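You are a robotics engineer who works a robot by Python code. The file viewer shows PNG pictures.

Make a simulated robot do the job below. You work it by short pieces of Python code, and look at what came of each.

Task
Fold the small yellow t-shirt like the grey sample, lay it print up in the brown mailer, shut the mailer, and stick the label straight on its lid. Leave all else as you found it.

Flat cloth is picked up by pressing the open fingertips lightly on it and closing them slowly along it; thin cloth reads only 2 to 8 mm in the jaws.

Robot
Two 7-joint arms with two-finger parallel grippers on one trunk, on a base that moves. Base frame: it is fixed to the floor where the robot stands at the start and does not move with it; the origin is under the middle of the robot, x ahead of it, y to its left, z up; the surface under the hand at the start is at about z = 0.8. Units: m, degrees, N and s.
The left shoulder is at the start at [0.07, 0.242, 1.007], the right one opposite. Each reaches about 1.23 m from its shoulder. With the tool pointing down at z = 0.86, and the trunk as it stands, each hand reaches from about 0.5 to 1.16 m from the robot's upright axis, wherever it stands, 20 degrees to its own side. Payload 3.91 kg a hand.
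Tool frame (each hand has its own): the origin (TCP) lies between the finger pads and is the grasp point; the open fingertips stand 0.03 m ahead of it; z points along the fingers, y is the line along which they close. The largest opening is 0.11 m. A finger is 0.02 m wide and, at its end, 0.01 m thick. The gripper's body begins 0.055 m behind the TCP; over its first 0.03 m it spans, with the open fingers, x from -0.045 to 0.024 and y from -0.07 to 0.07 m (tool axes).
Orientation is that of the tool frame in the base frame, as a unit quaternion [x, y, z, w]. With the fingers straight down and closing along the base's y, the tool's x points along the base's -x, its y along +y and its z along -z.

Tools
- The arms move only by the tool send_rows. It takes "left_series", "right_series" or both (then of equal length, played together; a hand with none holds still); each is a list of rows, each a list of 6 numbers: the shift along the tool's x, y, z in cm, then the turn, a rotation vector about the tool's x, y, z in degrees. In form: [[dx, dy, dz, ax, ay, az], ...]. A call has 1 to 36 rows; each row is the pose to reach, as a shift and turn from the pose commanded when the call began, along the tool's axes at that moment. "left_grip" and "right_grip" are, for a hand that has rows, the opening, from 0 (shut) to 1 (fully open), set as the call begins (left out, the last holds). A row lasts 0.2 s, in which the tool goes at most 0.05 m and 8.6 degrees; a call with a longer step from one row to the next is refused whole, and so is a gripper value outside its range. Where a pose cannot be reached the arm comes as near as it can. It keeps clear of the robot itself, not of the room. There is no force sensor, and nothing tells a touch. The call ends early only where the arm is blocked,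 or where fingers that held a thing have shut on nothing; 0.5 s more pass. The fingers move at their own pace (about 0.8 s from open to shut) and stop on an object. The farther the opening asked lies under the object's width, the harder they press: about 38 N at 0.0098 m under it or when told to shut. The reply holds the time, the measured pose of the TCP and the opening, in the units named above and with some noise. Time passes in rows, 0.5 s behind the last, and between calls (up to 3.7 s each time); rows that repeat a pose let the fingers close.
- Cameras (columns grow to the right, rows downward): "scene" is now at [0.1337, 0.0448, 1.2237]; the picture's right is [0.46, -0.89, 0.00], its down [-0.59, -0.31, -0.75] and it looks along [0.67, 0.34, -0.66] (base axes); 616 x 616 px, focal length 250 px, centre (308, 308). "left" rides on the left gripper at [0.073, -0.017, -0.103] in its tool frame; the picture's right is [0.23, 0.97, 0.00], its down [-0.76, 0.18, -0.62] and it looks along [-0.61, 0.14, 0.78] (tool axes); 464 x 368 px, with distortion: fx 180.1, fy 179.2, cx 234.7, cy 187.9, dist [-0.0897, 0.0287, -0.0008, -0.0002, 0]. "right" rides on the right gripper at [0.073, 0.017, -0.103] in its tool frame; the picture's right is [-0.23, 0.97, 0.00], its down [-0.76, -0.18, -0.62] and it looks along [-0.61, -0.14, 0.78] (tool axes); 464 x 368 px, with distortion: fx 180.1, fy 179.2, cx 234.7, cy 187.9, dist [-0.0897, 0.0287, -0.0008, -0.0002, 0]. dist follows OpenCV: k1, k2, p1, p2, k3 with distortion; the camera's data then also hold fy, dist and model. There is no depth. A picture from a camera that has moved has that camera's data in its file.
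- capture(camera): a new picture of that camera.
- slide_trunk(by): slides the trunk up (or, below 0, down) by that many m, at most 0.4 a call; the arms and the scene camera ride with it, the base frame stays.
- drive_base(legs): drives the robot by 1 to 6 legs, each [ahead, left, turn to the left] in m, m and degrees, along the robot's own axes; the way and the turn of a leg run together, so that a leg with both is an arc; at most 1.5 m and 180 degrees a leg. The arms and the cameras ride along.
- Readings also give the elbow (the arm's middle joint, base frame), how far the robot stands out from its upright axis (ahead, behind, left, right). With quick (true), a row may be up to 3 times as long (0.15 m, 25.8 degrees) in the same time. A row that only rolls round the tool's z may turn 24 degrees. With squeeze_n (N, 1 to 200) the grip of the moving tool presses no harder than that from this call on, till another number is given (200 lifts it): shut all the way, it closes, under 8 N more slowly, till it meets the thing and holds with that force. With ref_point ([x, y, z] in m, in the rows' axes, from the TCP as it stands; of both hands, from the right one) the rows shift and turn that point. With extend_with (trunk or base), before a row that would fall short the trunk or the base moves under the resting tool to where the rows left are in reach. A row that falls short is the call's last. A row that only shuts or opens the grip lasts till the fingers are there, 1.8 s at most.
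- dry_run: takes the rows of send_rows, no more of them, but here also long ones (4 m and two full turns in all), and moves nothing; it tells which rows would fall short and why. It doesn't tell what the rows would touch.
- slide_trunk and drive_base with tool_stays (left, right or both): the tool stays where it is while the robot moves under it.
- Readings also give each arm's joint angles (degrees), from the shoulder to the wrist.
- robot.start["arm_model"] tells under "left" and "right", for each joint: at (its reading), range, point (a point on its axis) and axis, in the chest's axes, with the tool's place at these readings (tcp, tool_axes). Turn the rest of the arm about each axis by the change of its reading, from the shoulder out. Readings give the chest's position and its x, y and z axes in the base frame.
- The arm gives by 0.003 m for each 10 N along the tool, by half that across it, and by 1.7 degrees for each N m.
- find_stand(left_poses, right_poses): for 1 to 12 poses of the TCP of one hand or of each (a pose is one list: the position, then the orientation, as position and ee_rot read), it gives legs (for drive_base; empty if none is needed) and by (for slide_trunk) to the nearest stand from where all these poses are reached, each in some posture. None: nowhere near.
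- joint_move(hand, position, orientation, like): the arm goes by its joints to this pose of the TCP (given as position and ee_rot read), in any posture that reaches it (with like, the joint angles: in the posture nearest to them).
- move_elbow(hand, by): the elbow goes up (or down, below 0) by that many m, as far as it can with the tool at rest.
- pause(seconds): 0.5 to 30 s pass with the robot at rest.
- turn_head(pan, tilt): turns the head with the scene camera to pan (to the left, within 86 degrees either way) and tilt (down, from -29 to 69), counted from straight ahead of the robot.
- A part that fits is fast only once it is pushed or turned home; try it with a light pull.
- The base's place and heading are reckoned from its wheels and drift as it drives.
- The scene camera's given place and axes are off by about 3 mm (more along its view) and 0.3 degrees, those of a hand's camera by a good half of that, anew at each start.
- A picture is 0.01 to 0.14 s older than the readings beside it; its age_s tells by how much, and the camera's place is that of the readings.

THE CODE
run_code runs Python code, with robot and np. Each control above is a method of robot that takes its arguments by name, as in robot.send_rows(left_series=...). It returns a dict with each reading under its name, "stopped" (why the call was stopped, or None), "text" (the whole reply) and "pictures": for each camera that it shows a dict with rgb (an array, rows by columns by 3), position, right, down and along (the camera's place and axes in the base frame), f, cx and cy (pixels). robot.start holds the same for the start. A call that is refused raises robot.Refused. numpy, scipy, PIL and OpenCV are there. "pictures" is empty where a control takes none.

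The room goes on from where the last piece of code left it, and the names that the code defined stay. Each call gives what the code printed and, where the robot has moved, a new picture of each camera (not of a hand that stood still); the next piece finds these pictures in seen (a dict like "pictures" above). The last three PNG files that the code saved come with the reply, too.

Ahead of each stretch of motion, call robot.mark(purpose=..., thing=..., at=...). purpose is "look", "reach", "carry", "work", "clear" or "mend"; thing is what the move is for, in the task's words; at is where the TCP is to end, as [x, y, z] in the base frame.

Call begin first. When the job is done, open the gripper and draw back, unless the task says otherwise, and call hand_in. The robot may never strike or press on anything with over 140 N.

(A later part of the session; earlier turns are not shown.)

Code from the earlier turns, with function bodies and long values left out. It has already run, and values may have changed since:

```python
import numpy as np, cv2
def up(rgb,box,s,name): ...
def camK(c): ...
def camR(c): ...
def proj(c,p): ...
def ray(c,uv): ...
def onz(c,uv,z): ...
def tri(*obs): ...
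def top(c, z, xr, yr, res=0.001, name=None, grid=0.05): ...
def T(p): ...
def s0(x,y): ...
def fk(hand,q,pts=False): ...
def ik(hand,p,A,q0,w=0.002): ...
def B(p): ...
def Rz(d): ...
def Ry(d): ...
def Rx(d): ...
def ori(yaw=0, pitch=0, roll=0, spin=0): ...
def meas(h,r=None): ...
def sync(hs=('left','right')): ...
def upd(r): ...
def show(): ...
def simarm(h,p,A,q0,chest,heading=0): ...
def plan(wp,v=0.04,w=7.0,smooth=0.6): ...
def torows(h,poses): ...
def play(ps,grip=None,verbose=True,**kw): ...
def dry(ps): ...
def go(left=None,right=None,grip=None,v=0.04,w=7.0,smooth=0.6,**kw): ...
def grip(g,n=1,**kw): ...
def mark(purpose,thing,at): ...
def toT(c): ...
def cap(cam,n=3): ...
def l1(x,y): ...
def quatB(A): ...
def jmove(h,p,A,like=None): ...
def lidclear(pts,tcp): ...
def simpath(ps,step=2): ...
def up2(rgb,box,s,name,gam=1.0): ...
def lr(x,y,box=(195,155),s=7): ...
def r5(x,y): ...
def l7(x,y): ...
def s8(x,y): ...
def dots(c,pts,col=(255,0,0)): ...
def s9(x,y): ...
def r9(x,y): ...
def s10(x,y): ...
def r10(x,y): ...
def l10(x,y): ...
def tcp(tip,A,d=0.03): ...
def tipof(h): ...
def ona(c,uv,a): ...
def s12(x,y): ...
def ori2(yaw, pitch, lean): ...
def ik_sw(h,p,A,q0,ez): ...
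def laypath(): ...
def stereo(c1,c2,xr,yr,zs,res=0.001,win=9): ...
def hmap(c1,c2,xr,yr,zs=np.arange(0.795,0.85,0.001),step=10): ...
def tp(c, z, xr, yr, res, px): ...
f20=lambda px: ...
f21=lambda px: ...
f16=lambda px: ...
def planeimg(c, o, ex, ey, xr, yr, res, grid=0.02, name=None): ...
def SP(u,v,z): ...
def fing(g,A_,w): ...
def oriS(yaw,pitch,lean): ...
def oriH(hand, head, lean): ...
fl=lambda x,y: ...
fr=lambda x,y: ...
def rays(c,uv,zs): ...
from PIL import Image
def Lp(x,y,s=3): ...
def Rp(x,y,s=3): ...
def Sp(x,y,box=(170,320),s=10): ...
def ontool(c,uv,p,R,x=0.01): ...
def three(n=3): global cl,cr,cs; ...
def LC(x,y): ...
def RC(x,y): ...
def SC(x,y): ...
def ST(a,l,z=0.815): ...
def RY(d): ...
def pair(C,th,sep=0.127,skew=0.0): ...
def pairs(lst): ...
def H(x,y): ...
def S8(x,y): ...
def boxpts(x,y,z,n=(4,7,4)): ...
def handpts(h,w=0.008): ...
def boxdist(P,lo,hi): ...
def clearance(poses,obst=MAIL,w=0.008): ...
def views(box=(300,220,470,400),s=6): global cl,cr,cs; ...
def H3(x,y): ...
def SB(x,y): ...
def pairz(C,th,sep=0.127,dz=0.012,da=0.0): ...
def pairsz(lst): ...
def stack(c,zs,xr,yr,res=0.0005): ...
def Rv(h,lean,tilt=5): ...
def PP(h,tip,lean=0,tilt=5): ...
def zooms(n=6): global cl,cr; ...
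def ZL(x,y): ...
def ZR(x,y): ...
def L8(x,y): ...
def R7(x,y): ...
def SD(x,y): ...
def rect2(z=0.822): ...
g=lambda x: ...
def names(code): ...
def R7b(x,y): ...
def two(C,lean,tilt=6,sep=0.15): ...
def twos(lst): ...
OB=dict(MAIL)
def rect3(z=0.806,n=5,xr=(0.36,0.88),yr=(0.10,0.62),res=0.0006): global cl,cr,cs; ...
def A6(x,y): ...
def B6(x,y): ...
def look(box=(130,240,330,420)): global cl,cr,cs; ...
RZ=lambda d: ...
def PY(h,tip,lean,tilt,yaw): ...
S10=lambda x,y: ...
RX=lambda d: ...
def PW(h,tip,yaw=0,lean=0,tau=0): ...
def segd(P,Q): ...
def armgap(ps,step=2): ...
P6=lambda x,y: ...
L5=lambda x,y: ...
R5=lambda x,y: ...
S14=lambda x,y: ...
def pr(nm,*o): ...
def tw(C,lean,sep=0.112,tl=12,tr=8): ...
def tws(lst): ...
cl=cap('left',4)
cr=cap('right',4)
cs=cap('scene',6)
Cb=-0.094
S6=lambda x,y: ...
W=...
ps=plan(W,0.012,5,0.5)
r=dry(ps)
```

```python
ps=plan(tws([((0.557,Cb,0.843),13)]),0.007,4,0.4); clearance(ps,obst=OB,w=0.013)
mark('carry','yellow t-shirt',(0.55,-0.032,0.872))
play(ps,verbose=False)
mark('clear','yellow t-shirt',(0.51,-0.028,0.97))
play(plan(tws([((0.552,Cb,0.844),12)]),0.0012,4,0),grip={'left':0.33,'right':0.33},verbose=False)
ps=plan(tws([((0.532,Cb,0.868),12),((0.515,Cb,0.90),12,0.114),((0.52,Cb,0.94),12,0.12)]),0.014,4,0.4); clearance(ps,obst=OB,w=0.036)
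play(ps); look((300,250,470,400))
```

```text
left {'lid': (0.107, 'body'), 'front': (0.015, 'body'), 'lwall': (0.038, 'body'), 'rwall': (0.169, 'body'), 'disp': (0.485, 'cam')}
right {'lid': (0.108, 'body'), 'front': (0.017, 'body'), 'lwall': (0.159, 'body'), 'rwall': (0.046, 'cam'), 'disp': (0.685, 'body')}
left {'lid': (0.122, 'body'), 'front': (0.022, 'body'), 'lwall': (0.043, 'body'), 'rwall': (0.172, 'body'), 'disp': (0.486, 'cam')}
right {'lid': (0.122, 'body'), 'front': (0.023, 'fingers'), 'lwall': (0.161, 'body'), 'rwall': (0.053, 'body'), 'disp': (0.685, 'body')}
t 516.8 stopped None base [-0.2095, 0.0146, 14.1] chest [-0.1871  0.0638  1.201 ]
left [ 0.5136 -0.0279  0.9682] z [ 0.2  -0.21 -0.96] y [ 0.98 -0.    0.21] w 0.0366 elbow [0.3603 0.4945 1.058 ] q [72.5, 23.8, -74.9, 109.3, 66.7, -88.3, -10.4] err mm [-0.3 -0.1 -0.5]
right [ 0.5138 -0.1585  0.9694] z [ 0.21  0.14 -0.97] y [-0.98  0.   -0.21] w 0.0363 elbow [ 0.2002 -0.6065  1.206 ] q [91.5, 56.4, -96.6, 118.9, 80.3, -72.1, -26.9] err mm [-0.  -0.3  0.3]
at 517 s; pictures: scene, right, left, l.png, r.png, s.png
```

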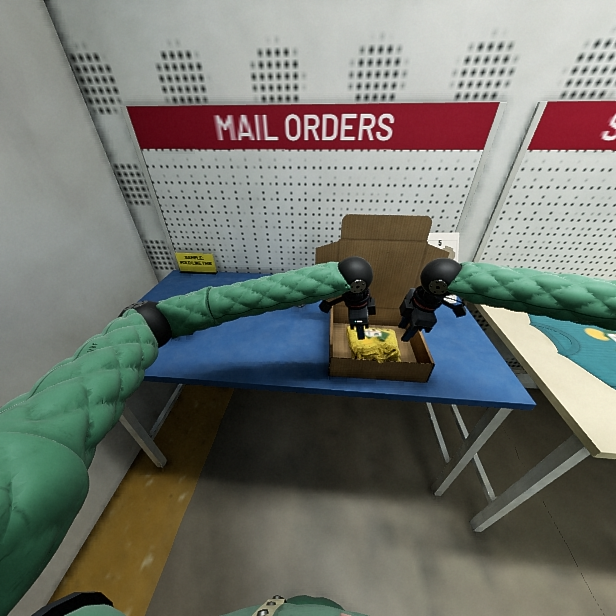

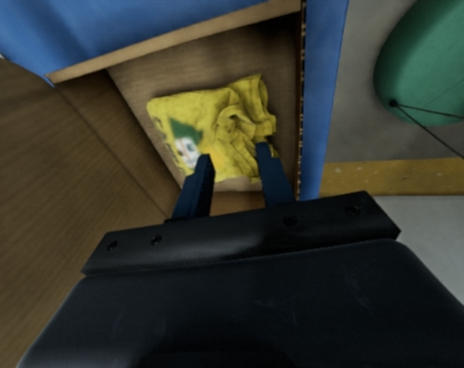

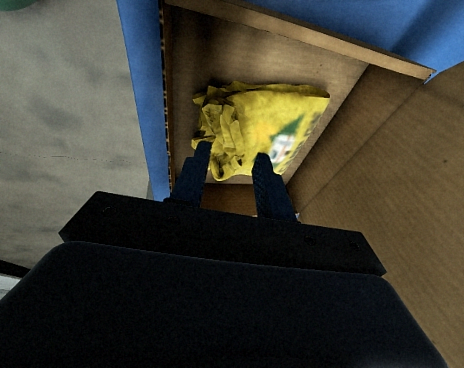

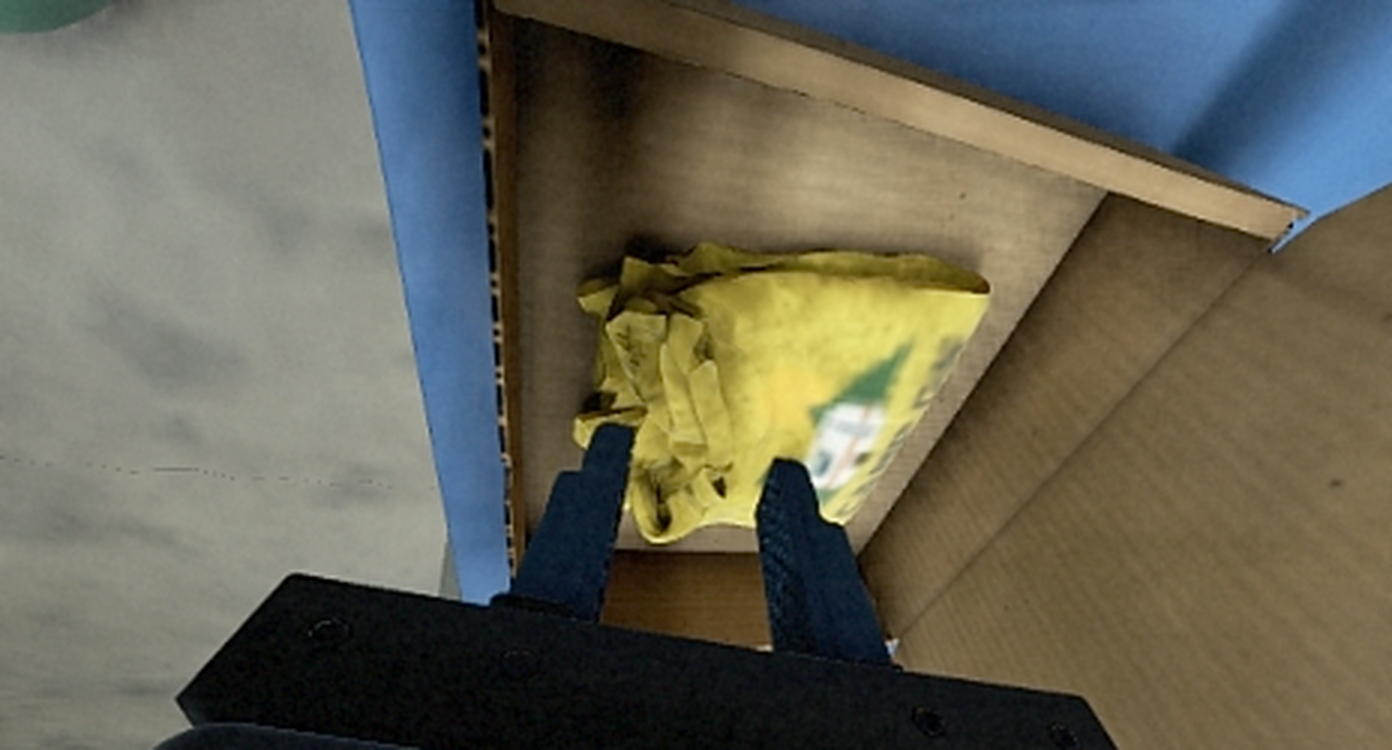

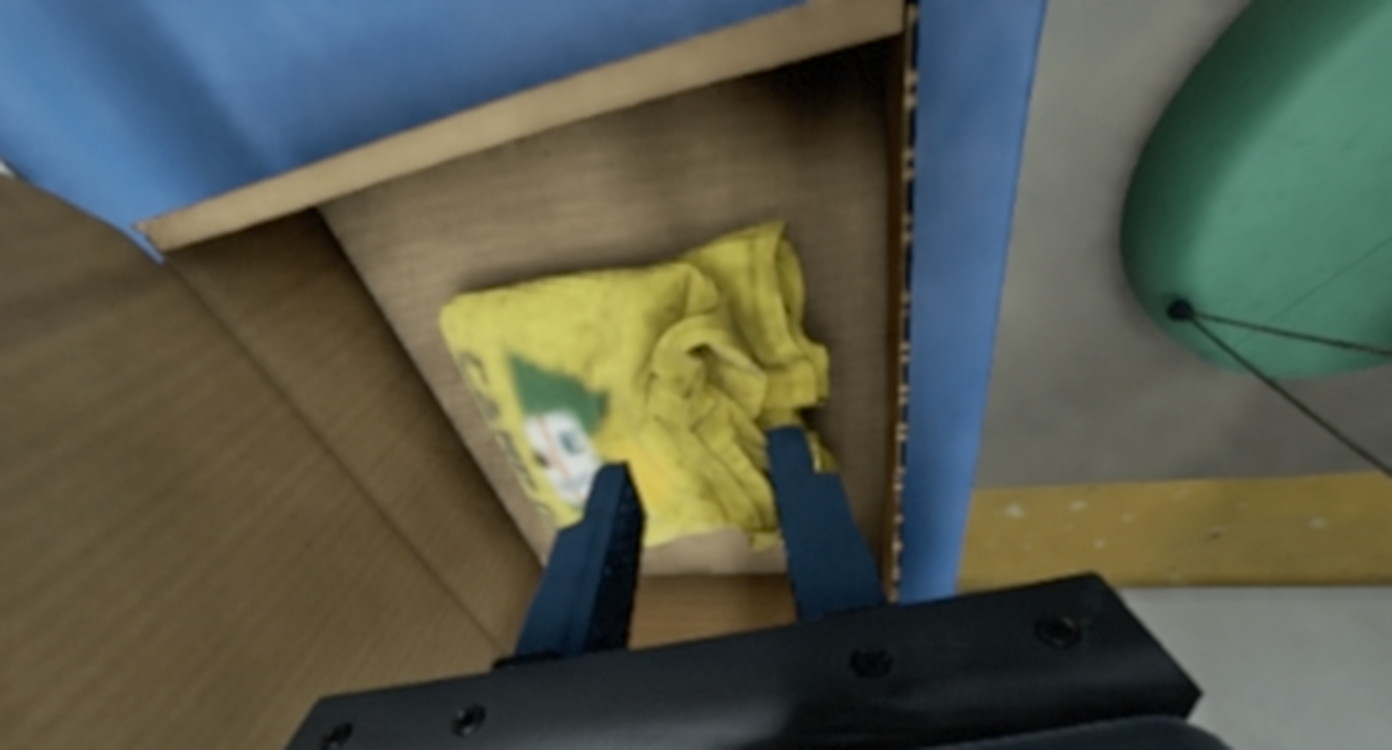

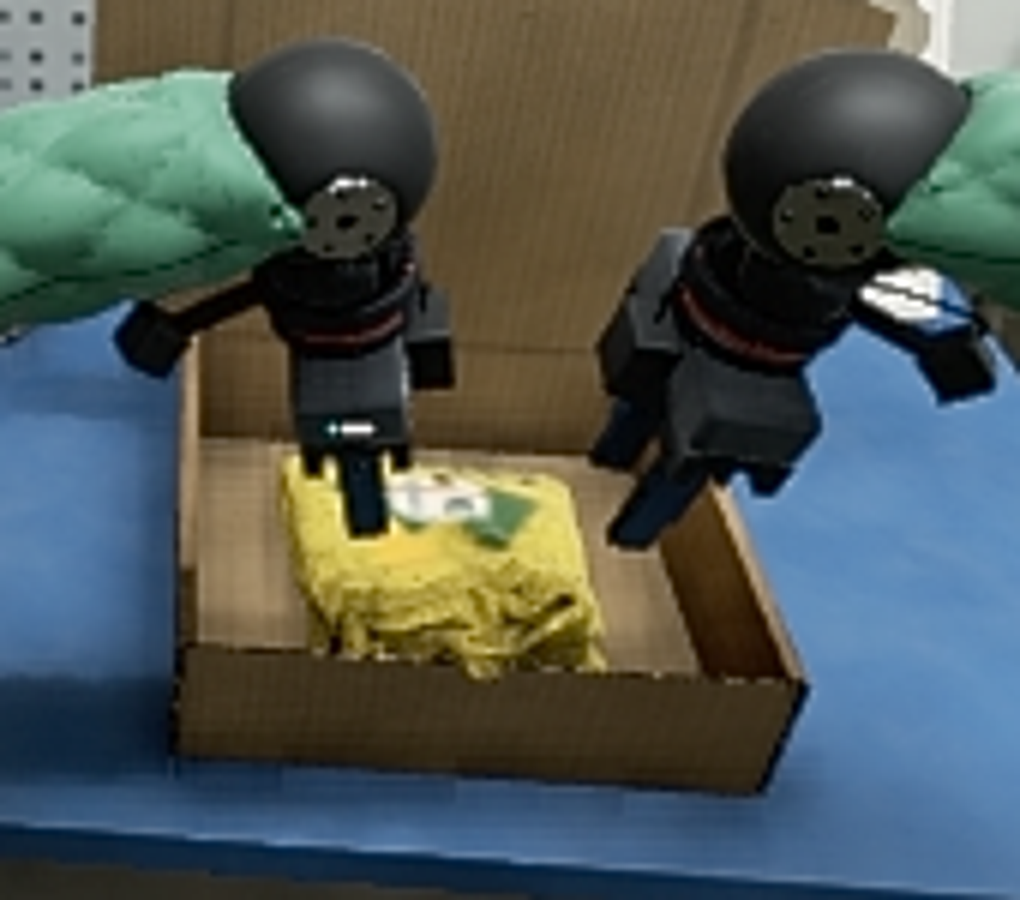

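```python
cl=cap('left',10); cr=cap('right',6); cs=cap('scene',10)
up2(cl['rgb'],(180,70,340,190),8,'l.png',0.7); up2(cr['rgb'],(135,65,295,190),8,'r.png',0.7)
a=top(cl,0.83,(0.46,0.72),(-0.21,0.02),0.0004,None,0.02); b=top(cr,0.83,(0.46,0.72),(-0.21,0.02),0.0004,None,0.02)
Image.fromarray(g(np.hstack([a,b]))).save('t.png')
```

```text
at 517 s; pictures: l.png, r.png, t.png
```

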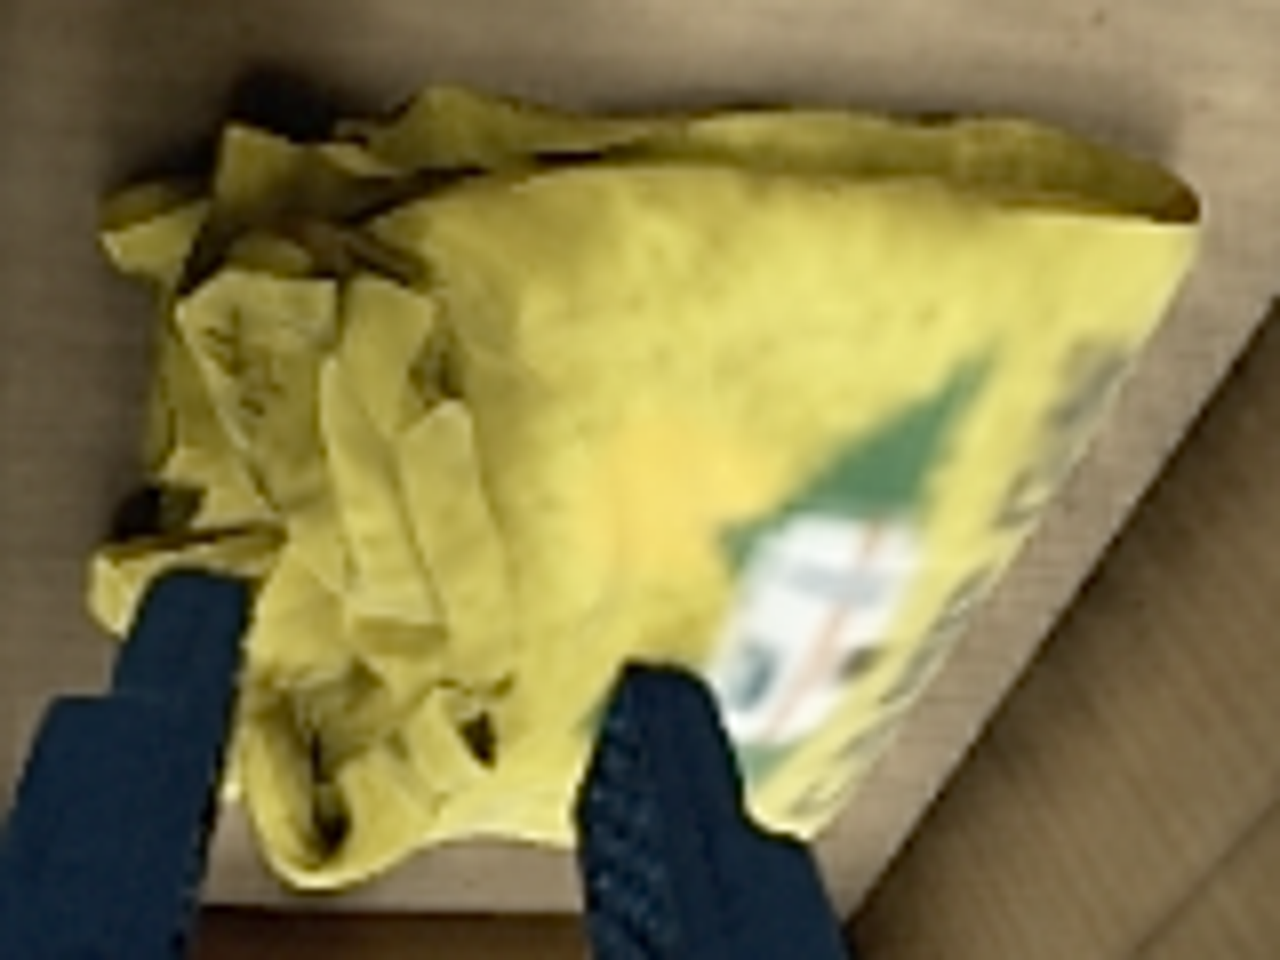

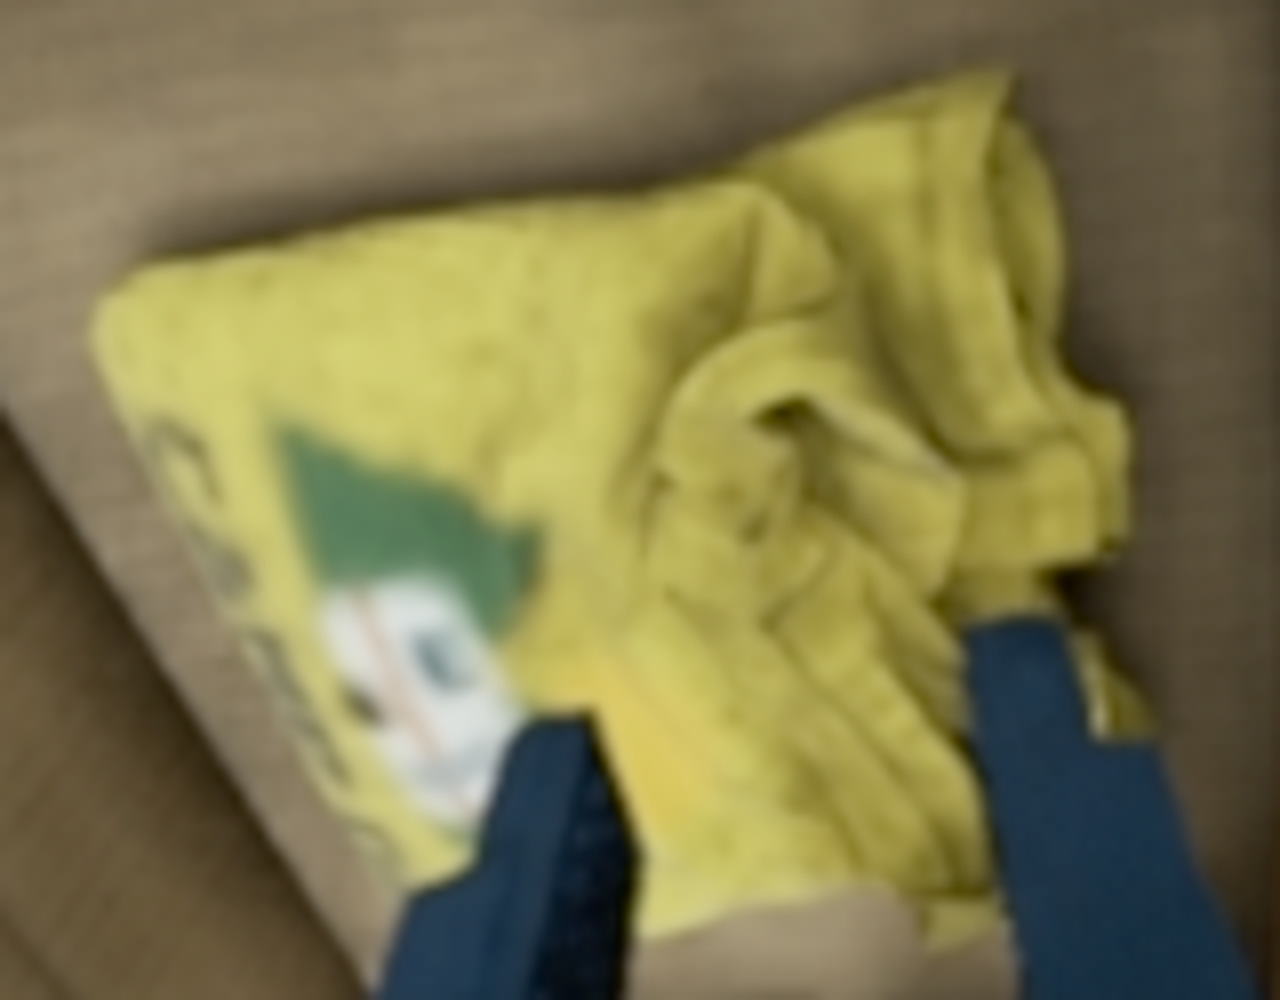

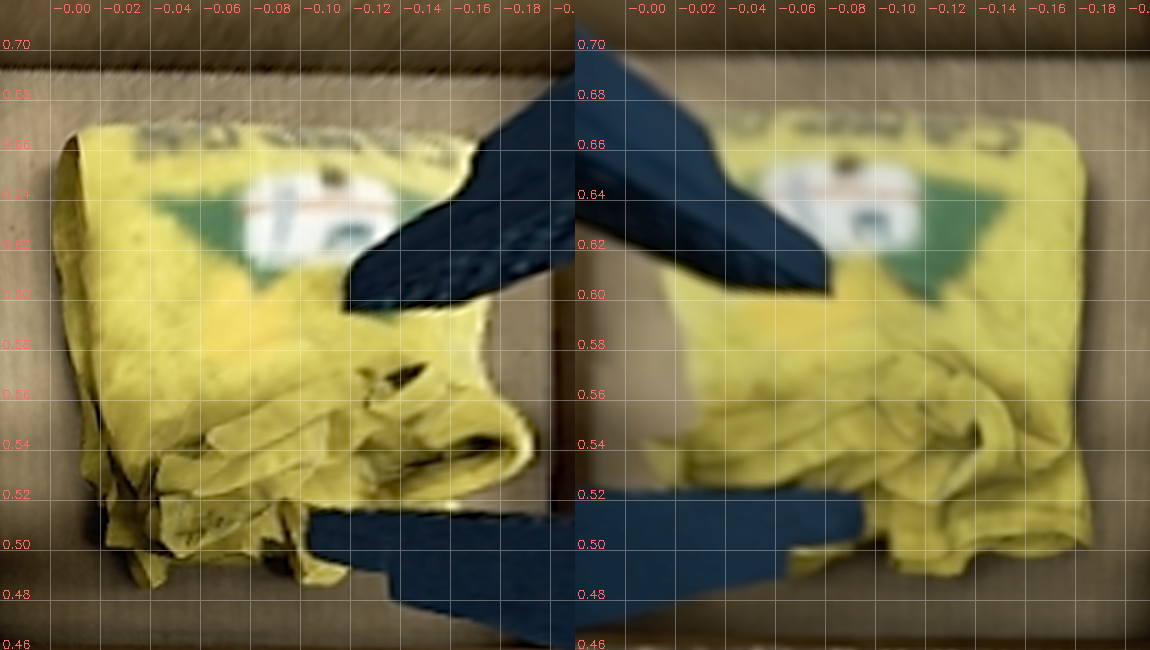

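```python
L8=lambda x,y:Sp(x,y,(180,70),8); R8=lambda x,y:Sp(x,y,(135,65),8)
def epi(c1,uv,c2,box,s,zs=(0.815,0.825,0.835,0.845,0.855,0.865)):
    out=[]
    for z in zs:
        p=onz(c1,uv,z); q=proj(c2,np.array([p]))[0]; out.append((z,int((q[0]-box[0]+.5)*s),int((q[1]-box[1]+.5)*s)))
    return out
for nm,uv in [('loop top',(320,885)),('loop hole',(325,830)),('collarR',(490,768)),('band end',(400,650)),('band L',(345,282)),('band L2',(430,298)),('band2 L',(455,402)),('flap',(180,305)),('flap2',(333,285)),('house',(790,520)),('corner',(360,228))]:
    print(nm,np.round(onz(cl,L8(*uv),0.84),3),epi(cl,L8(*uv),cr,(135,65),8))
up2(cs['rgb'],(340,318,410,368),16,'s.png',0.8)
```

```text
loop top [ 0.54 -0.18  0.84] [(0.815, 686, -68), (0.825, 711, 33), (0.835, 737, 136), (0.845, 763, 239), (0.855, 788, 343), (0.865, 814, 447)]
loop hole [ 0.538 -0.162  0.84 ] [(0.815, 735, 79), (0.825, 758, 170), (0.835, 780, 262), (0.845, 802, 355), (0.855, 825, 449), (0.865, 847, 543)]
collarR [ 0.57  -0.141  0.84 ] [(0.815, 573, 267), (0.825, 599, 343), (0.835, 625, 420), (0.845, 651, 498), (0.855, 678, 578), (0.865, 706, 659)]
band end [ 0.544 -0.11   0.84 ] [(0.815, 780, 426), (0.825, 798, 493), (0.835, 815, 561), (0.845, 833, 631), (0.855, 851, 702), (0.865, 870, 774)]
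band L [ 0.521 -0.039  0.84 ] [(0.815, 984, 757), (0.825, 992, 804), (0.835, 1001, 853), (0.845, 1010, 903), (0.855, 1019, 954), (0.865, 1028, 1007)]
band L2 [ 0.535 -0.04   0.84 ] [(0.815, 914, 758), (0.825, 924, 805), (0.835, 935, 853), (0.845, 946, 903), (0.855, 958, 953), (0.865, 969, 1005)]
band2 L [ 0.543 -0.057  0.84 ] [(0.815, 856, 689), (0.825, 868, 740), (0.835, 882, 792), (0.845, 895, 845), (0.855, 909, 900), (0.865, 923, 956)]
flap [ 0.497 -0.046  0.84 ] [(0.815, 1109, 719), (0.825, 1114, 770), (0.835, 1118, 822), (0.845, 1123, 875), (0.855, 1128, 929), (0.865, 1133, 984)]
flap2 [ 0.519 -0.04   0.84 ] [(0.815, 992, 753), (0.825, 1000, 801), (0.835, 1009, 850), (0.845, 1017, 900), (0.855, 1026, 952), (0.865, 1035, 1004)]
house [ 0.611 -0.073  0.84 ] [(0.815, 497, 653), (0.825, 520, 703), (0.835, 543, 755), (0.845, 568, 808), (0.855, 593, 862), (0.865, 619, 918)]
corner [ 0.522 -0.03   0.84 ] [(0.815, 986, 791), (0.825, 994, 836), (0.835, 1003, 883), (0.845, 1011, 931), (0.855, 1020, 980), (0.865, 1029, 1031)]
at 517 s; pictures: s.png
```

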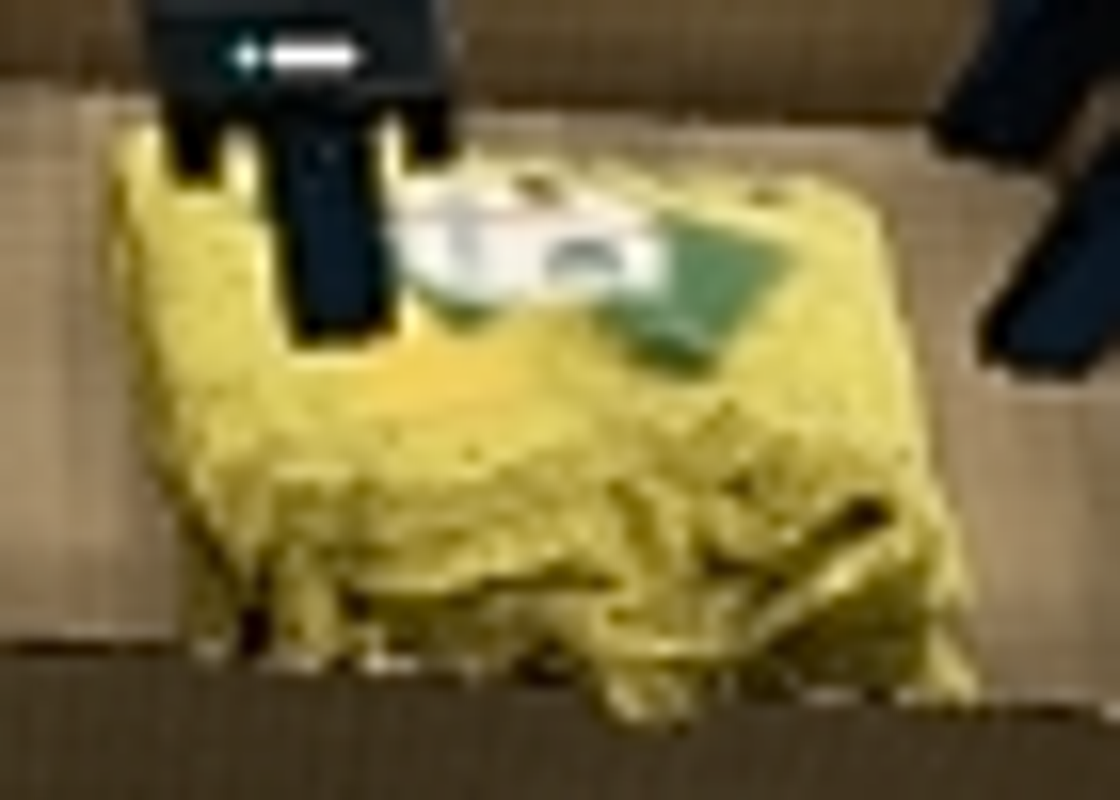

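```python
ps=plan({'left':[PP('left',(0.519,-0.041,0.875),2,12),PP('left',(0.519,-0.042,0.834),0,12)],'right':[PP('right',(0.547,-0.151,0.88),2,9),PP('right',(0.547,-0.151,0.839),0,9)]},0.018,6,0.4)
clearance(ps,obst=OB,w=0.05); armgap(ps)
mark('reach','yellow t-shirt',(0.519,-0.036,0.863))
play(ps,grip={'left':0.42,'right':0.46}); zooms()
```

```text
left {'lid': (0.133, 'body'), 'front': (0.009, 'fingers'), 'lwall': (0.047, 'body'), 'rwall': (0.168, 'body'), 'disp': (0.487, 'cam')}
right {'lid': (0.105, 'body'), 'front': (0.032, 'body'), 'lwall': (0.165, 'body'), 'rwall': (0.054, 'body'), 'disp': (0.687, 'body')}
gap [0.13, 0.126, 0.124, 0.123, 0.123]
{'left': array([ 66.,  22., -77., 100.,  72., -85., -16.]), 'right': array([ 84.,  50., -99., 106.,  88., -71., -34.])}
t 518.9 stopped None base [-0.2095, 0.0146, 14.1] chest [-0.1865  0.0637  1.2024]
left [ 0.5183 -0.0363  0.8629] z [ 0.   -0.2  -0.98] y [ 1. -0.  0.] w 0.0455 elbow [0.3463 0.4753 1.002 ] q [66.1, 21.8, -76.6, 100.9, 71.3, -86.2, -15.1] err mm [-0.7 -0.5 -0.4]
right [ 0.5473 -0.1566  0.8692] z [ 0.    0.16 -0.99] y [-1. -0. -0.] w 0.0502 elbow [ 0.2373 -0.5734  1.164 ] q [84.7, 51.0, -98.3, 107.0, 87.6, -71.4, -34.4] err mm [ 0.3 -1.   0.6]
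at 519 s; pictures: scene, right, left, l.png, r.png
```

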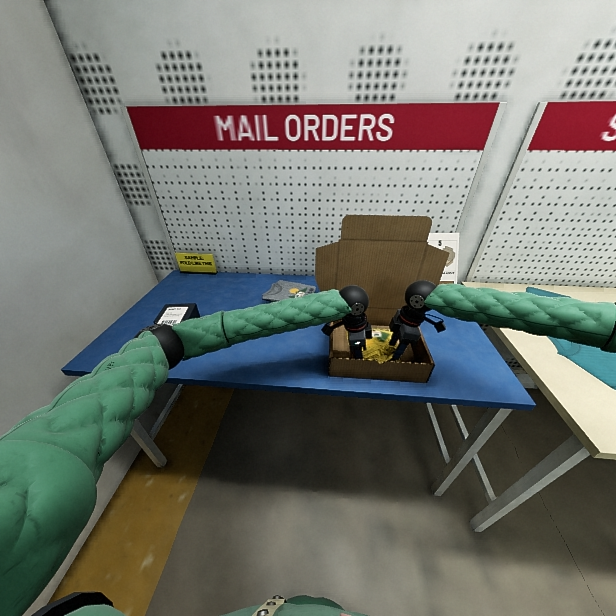

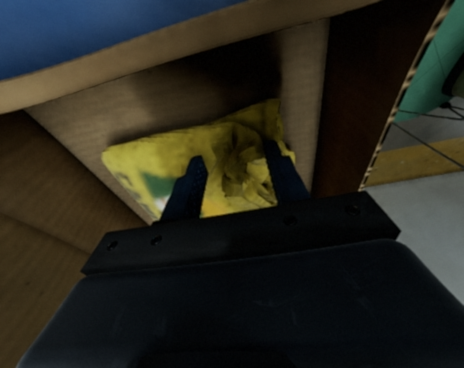

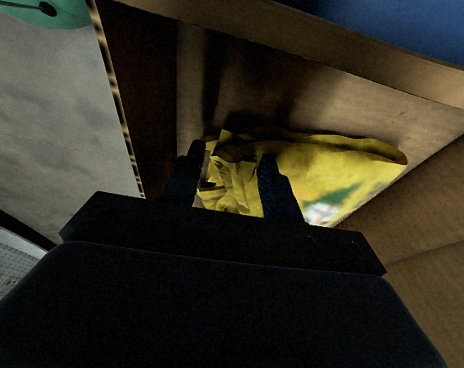

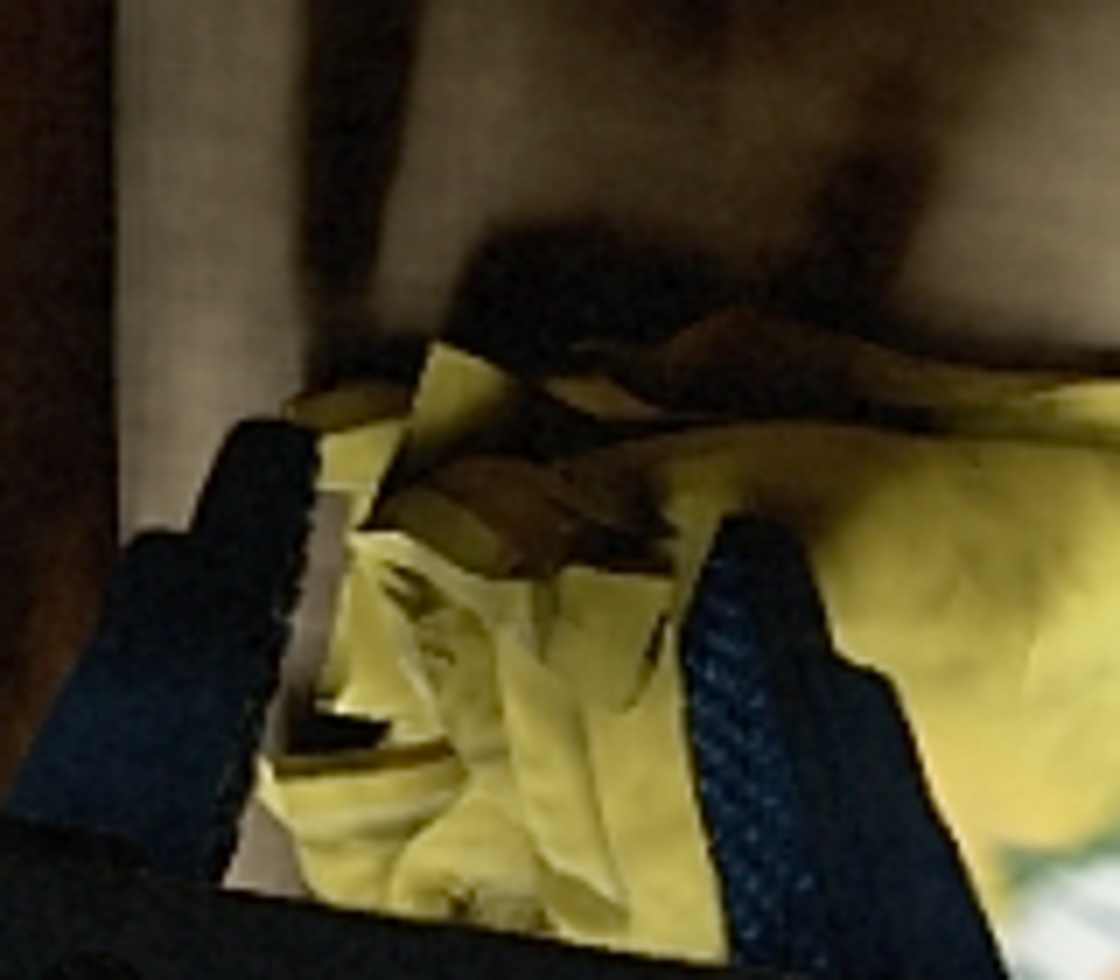

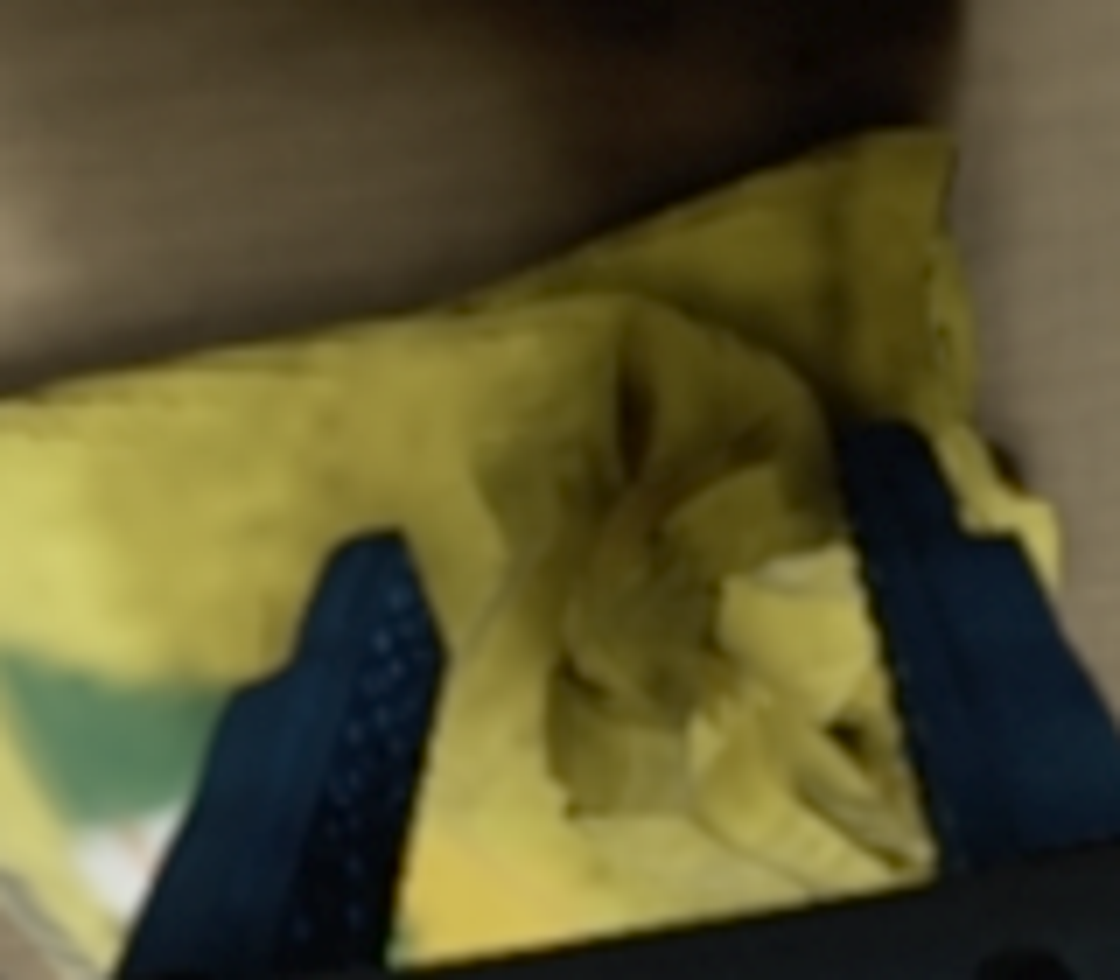

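```python
go(left=[PP('left',(0.513,-0.042,0.834),0,12)],right=[PP('right',(0.536,-0.151,0.839),0,9)],grip={'left':0,'right':0},v=0.0015,smooth=0)
mark('work','yellow t-shirt',(0.497,-0.027,0.866))
ps=plan({'left':[PP('left',(0.505,-0.037,0.848),2,12),PP('left',(0.496,-0.032,0.838),4,12)],'right':[PP('right',(0.515,-0.154,0.85),2,9),PP('right',(0.496,-0.157,0.838),4,9)]},0.007,6,0.4)
clearance(ps,obst=OB,w=0.008)
play(ps); cl=cap('left',6); cr=cap('right',4); cs=cap('scene',6)
up2(cl['rgb'],(150,70,440,235),4,'l.png',0.6); up2(cr['rgb'],(40,70,330,235),4,'r.png',0.6); up2(cs['rgb'],(335,315,415,370),14,'s.png',0.8)
```

```text
t 521.4 stopped None base [-0.2095, 0.0146, 14.0] chest [-0.1867  0.064   1.2023]
left [ 0.5129 -0.0358  0.863 ] z [-0.   -0.21 -0.98] y [ 1. -0. -0.] w 0.0036 elbow [0.3458 0.4775 1.001 ] q [65.9, 21.9, -76.5, 101.6, 71.4, -86.3, -14.6] err mm [-0.1 -0.1 -0.3]
right [ 0.5358 -0.1565  0.8688] z [ 0.    0.16 -0.99] y [-1.  0. -0.] w 0.004 elbow [ 0.232  -0.5783  1.163 ] q [84.5, 51.8, -98.2, 108.6, 87.0, -71.2, -33.5] err mm [-0.2 -0.8  0.2]
left {'lid': (0.14, 'body'), 'front': (0.005, 'fingers'), 'lwall': (0.04, 'body'), 'rwall': (0.169, 'body'), 'disp': (0.482, 'cam')}
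right {'lid': (0.118, 'body'), 'front': (0.005, 'fingers'), 'lwall': (0.166, 'body'), 'rwall': (0.047, 'body'), 'disp': (0.687, 'body')}
t 523.8 stopped None base [-0.2095, 0.0146, 14.1] chest [-0.1873  0.0638  1.2021]
left [ 0.4938 -0.0263  0.8671] z [ 0.07 -0.21 -0.98] y [ 1.   -0.    0.07] w 0.004 elbow [0.339  0.4957 1.004 ] q [66.1, 24.1, -77.7, 106.6, 67.6, -85.0, -12.0] err mm [-0.2 -0.6 -0.2]
right [ 0.4943 -0.1623  0.8681] z [ 0.07  0.16 -0.99] y [-1.   -0.   -0.07] w 0.0043 elbow [ 0.2046 -0.6014  1.165 ] q [84.5, 55.5, -99.3, 115.8, 81.4, -68.9, -29.1] err mm [ 0.4 -0.6  0.5]
at 524 s; pictures: scene, right, left, l.png, r.png, s.png
```

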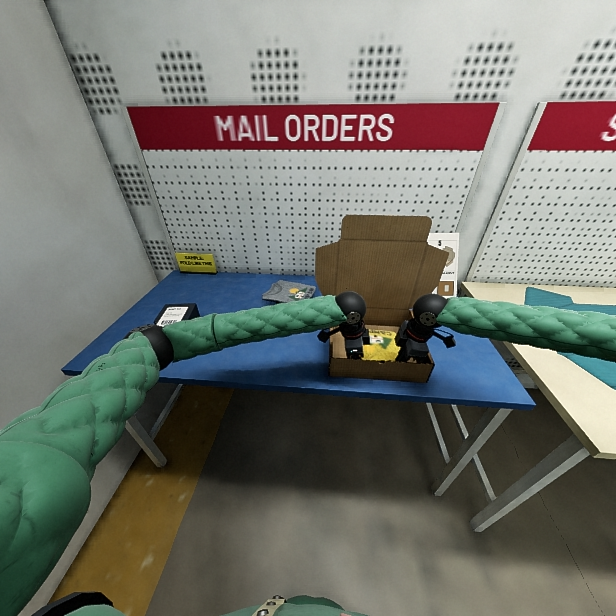

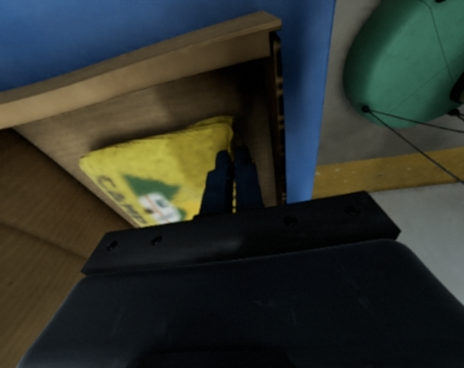

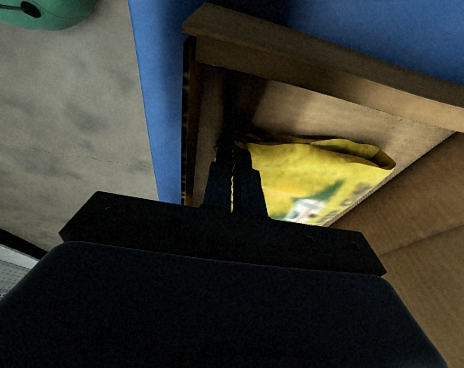

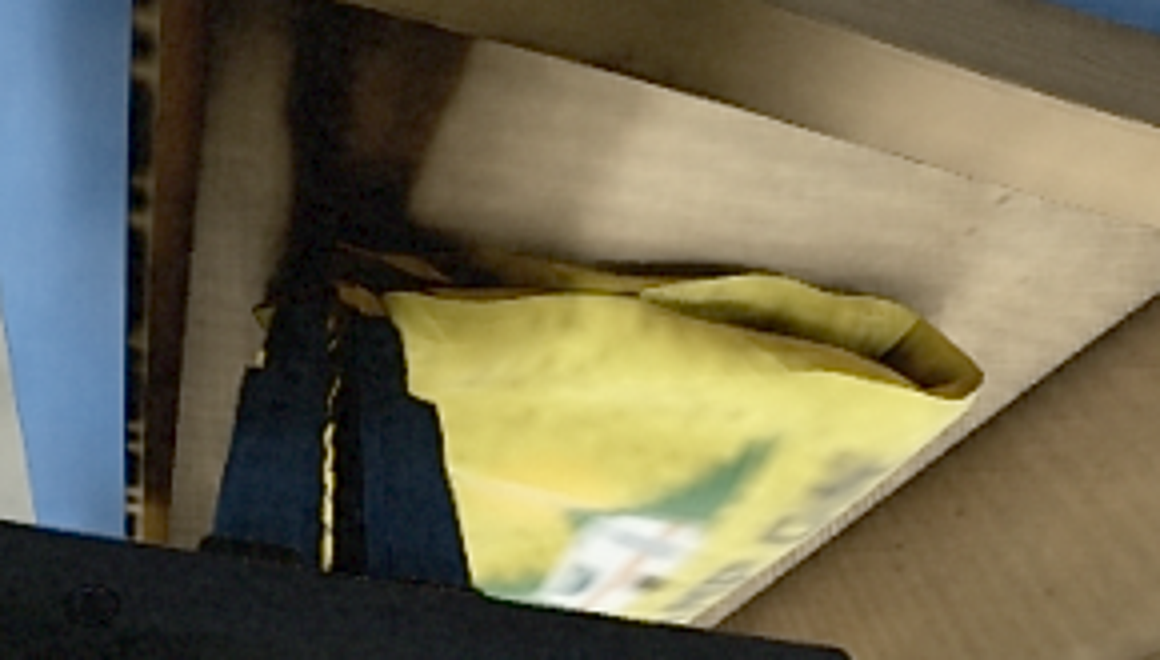

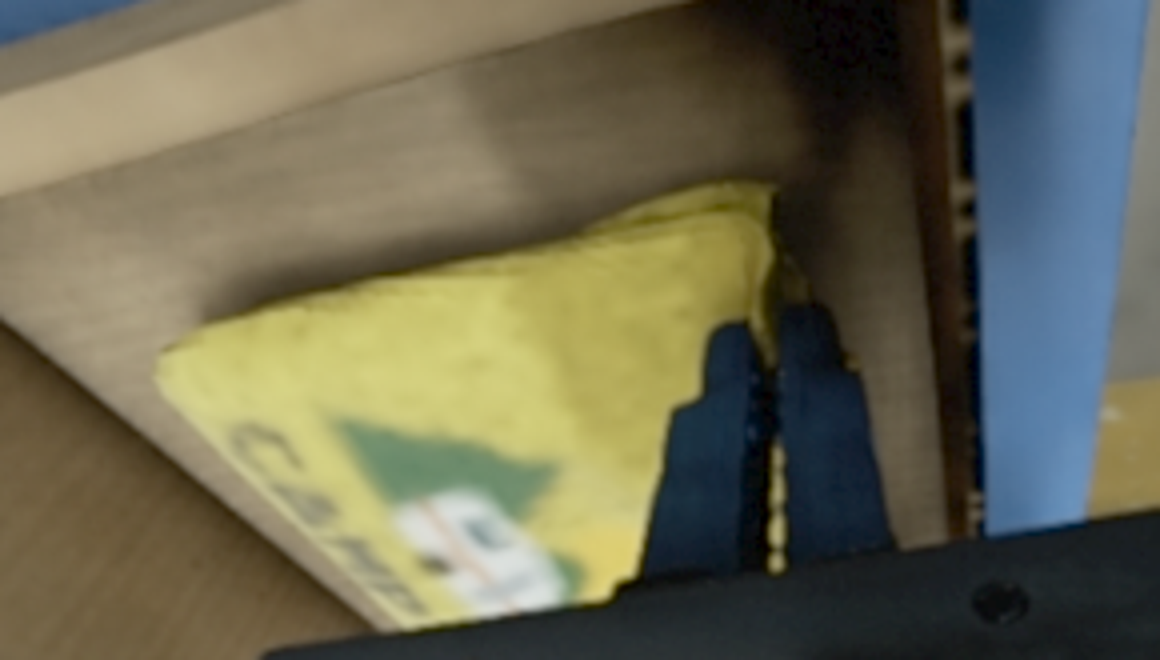

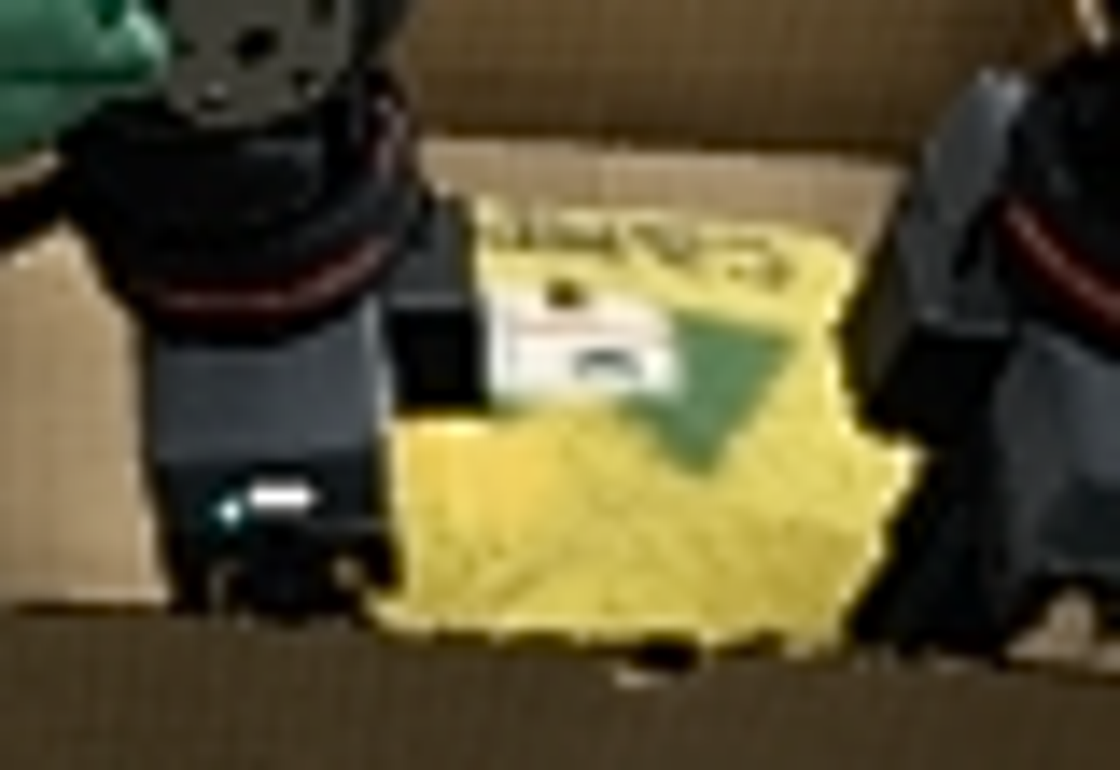

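```python
mark('clear','yellow t-shirt',(0.53,-0.01,0.98))
ps=plan({'left':[PP('left',(0.497,-0.032,0.834),-4,12)],'right':[PP('right',(0.497,-0.157,0.834),-4,9)]},0.004,4,0); clearance(ps,obst=OB,w=0.008); play(ps,verbose=False)
ps=plan({'left':[PP('left',(0.496,-0.032,0.836),-4,12)],'right':[PP('right',(0.496,-0.157,0.836),-4,9)]},0.0007,4,0); clearance(ps,obst=OB,w=0.017); play(ps,grip={'left':0.155,'right':0.155},verbose=False)
ps=plan({'left':[PP('left',(0.491,-0.03,0.858),-5,12),PP('left',(0.491,-0.028,0.895),-2,12),PP('left',(0.53,-0.015,0.95),10,12)],'right':[PP('right',(0.491,-0.159,0.858),-5,9),PP('right',(0.491,-0.162,0.895),-2,9),PP('right',(0.53,-0.175,0.95),10,10)]},[0.008,0.018,0.03],6,0.4); clearance(ps,obst=OB,w=0.017)
play(ps); cl=cap('left',8); cr=cap('right',5); cs=cap('scene',8)
up2(cl['rgb'],(150,60,340,200),7,'l.png',0.7); up2(cs['rgb'],(335,315,415,370),14,'s.png',0.8)
a=top(cl,0.825,(0.45,0.73),(-0.22,0.03),0.0004,None,0.02); b=top(cr,0.825,(0.45,0.73),(-0.22,0.03),0.0004,None,0.02)
Image.fromarray(g(np.hstack([a,b]))).save('t.png')
```

```text
left {'lid': (0.147, 'body'), 'front': (0.008, 'fingers'), 'lwall': (0.036, 'body'), 'rwall': (0.177, 'body'), 'disp': (0.478, 'cam')}
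right {'lid': (0.147, 'body'), 'front': (0.008, 'fingers'), 'lwall': (0.169, 'body'), 'rwall': (0.043, 'body'), 'disp': (0.692, 'body')}
left {'lid': (0.147, 'body'), 'front': (0.005, 'fingers'), 'lwall': (0.037, 'body'), 'rwall': (0.177, 'body'), 'disp': (0.479, 'cam')}
right {'lid': (0.147, 'body'), 'front': (0.005, 'fingers'), 'lwall': (0.169, 'body'), 'rwall': (0.044, 'body'), 'disp': (0.692, 'body')}
left {'lid': (0.137, 'body'), 'front': (0.002, 'fingers'), 'lwall': (0.039, 'body'), 'rwall': (0.178, 'body'), 'disp': (0.479, 'cam')}
right {'lid': (0.137, 'body'), 'front': (0.002, 'fingers'), 'lwall': (0.17, 'body'), 'rwall': (0.046, 'body'), 'disp': (0.693, 'body')}
t 528.5 stopped None base [-0.2095, 0.0145, 14.0] chest [-0.187   0.0639  1.2012]
left [ 0.5256 -0.0089  0.9784] z [ 0.17 -0.21 -0.96] y [ 0.99 -0.    0.17] w 0.0168 elbow [0.3569 0.5057 1.062 ] q [72.7, 25.1, -73.3, 108.1, 69.9, -89.5, -12.6] err mm [ 0.7 -0.1 -0.5]
right [ 0.5249 -0.1806  0.9798] z [ 0.17  0.18 -0.97] y [-0.98  0.   -0.17] w 0.0172 elbow [ 0.1876 -0.6157  1.203 ] q [90.7, 58.1, -94.3, 116.4, 84.9, -72.6, -31.9] err mm [ 0.  -0.3  0.7]
at 528 s; pictures: scene, right, left, l.png, s.png, t.png
```

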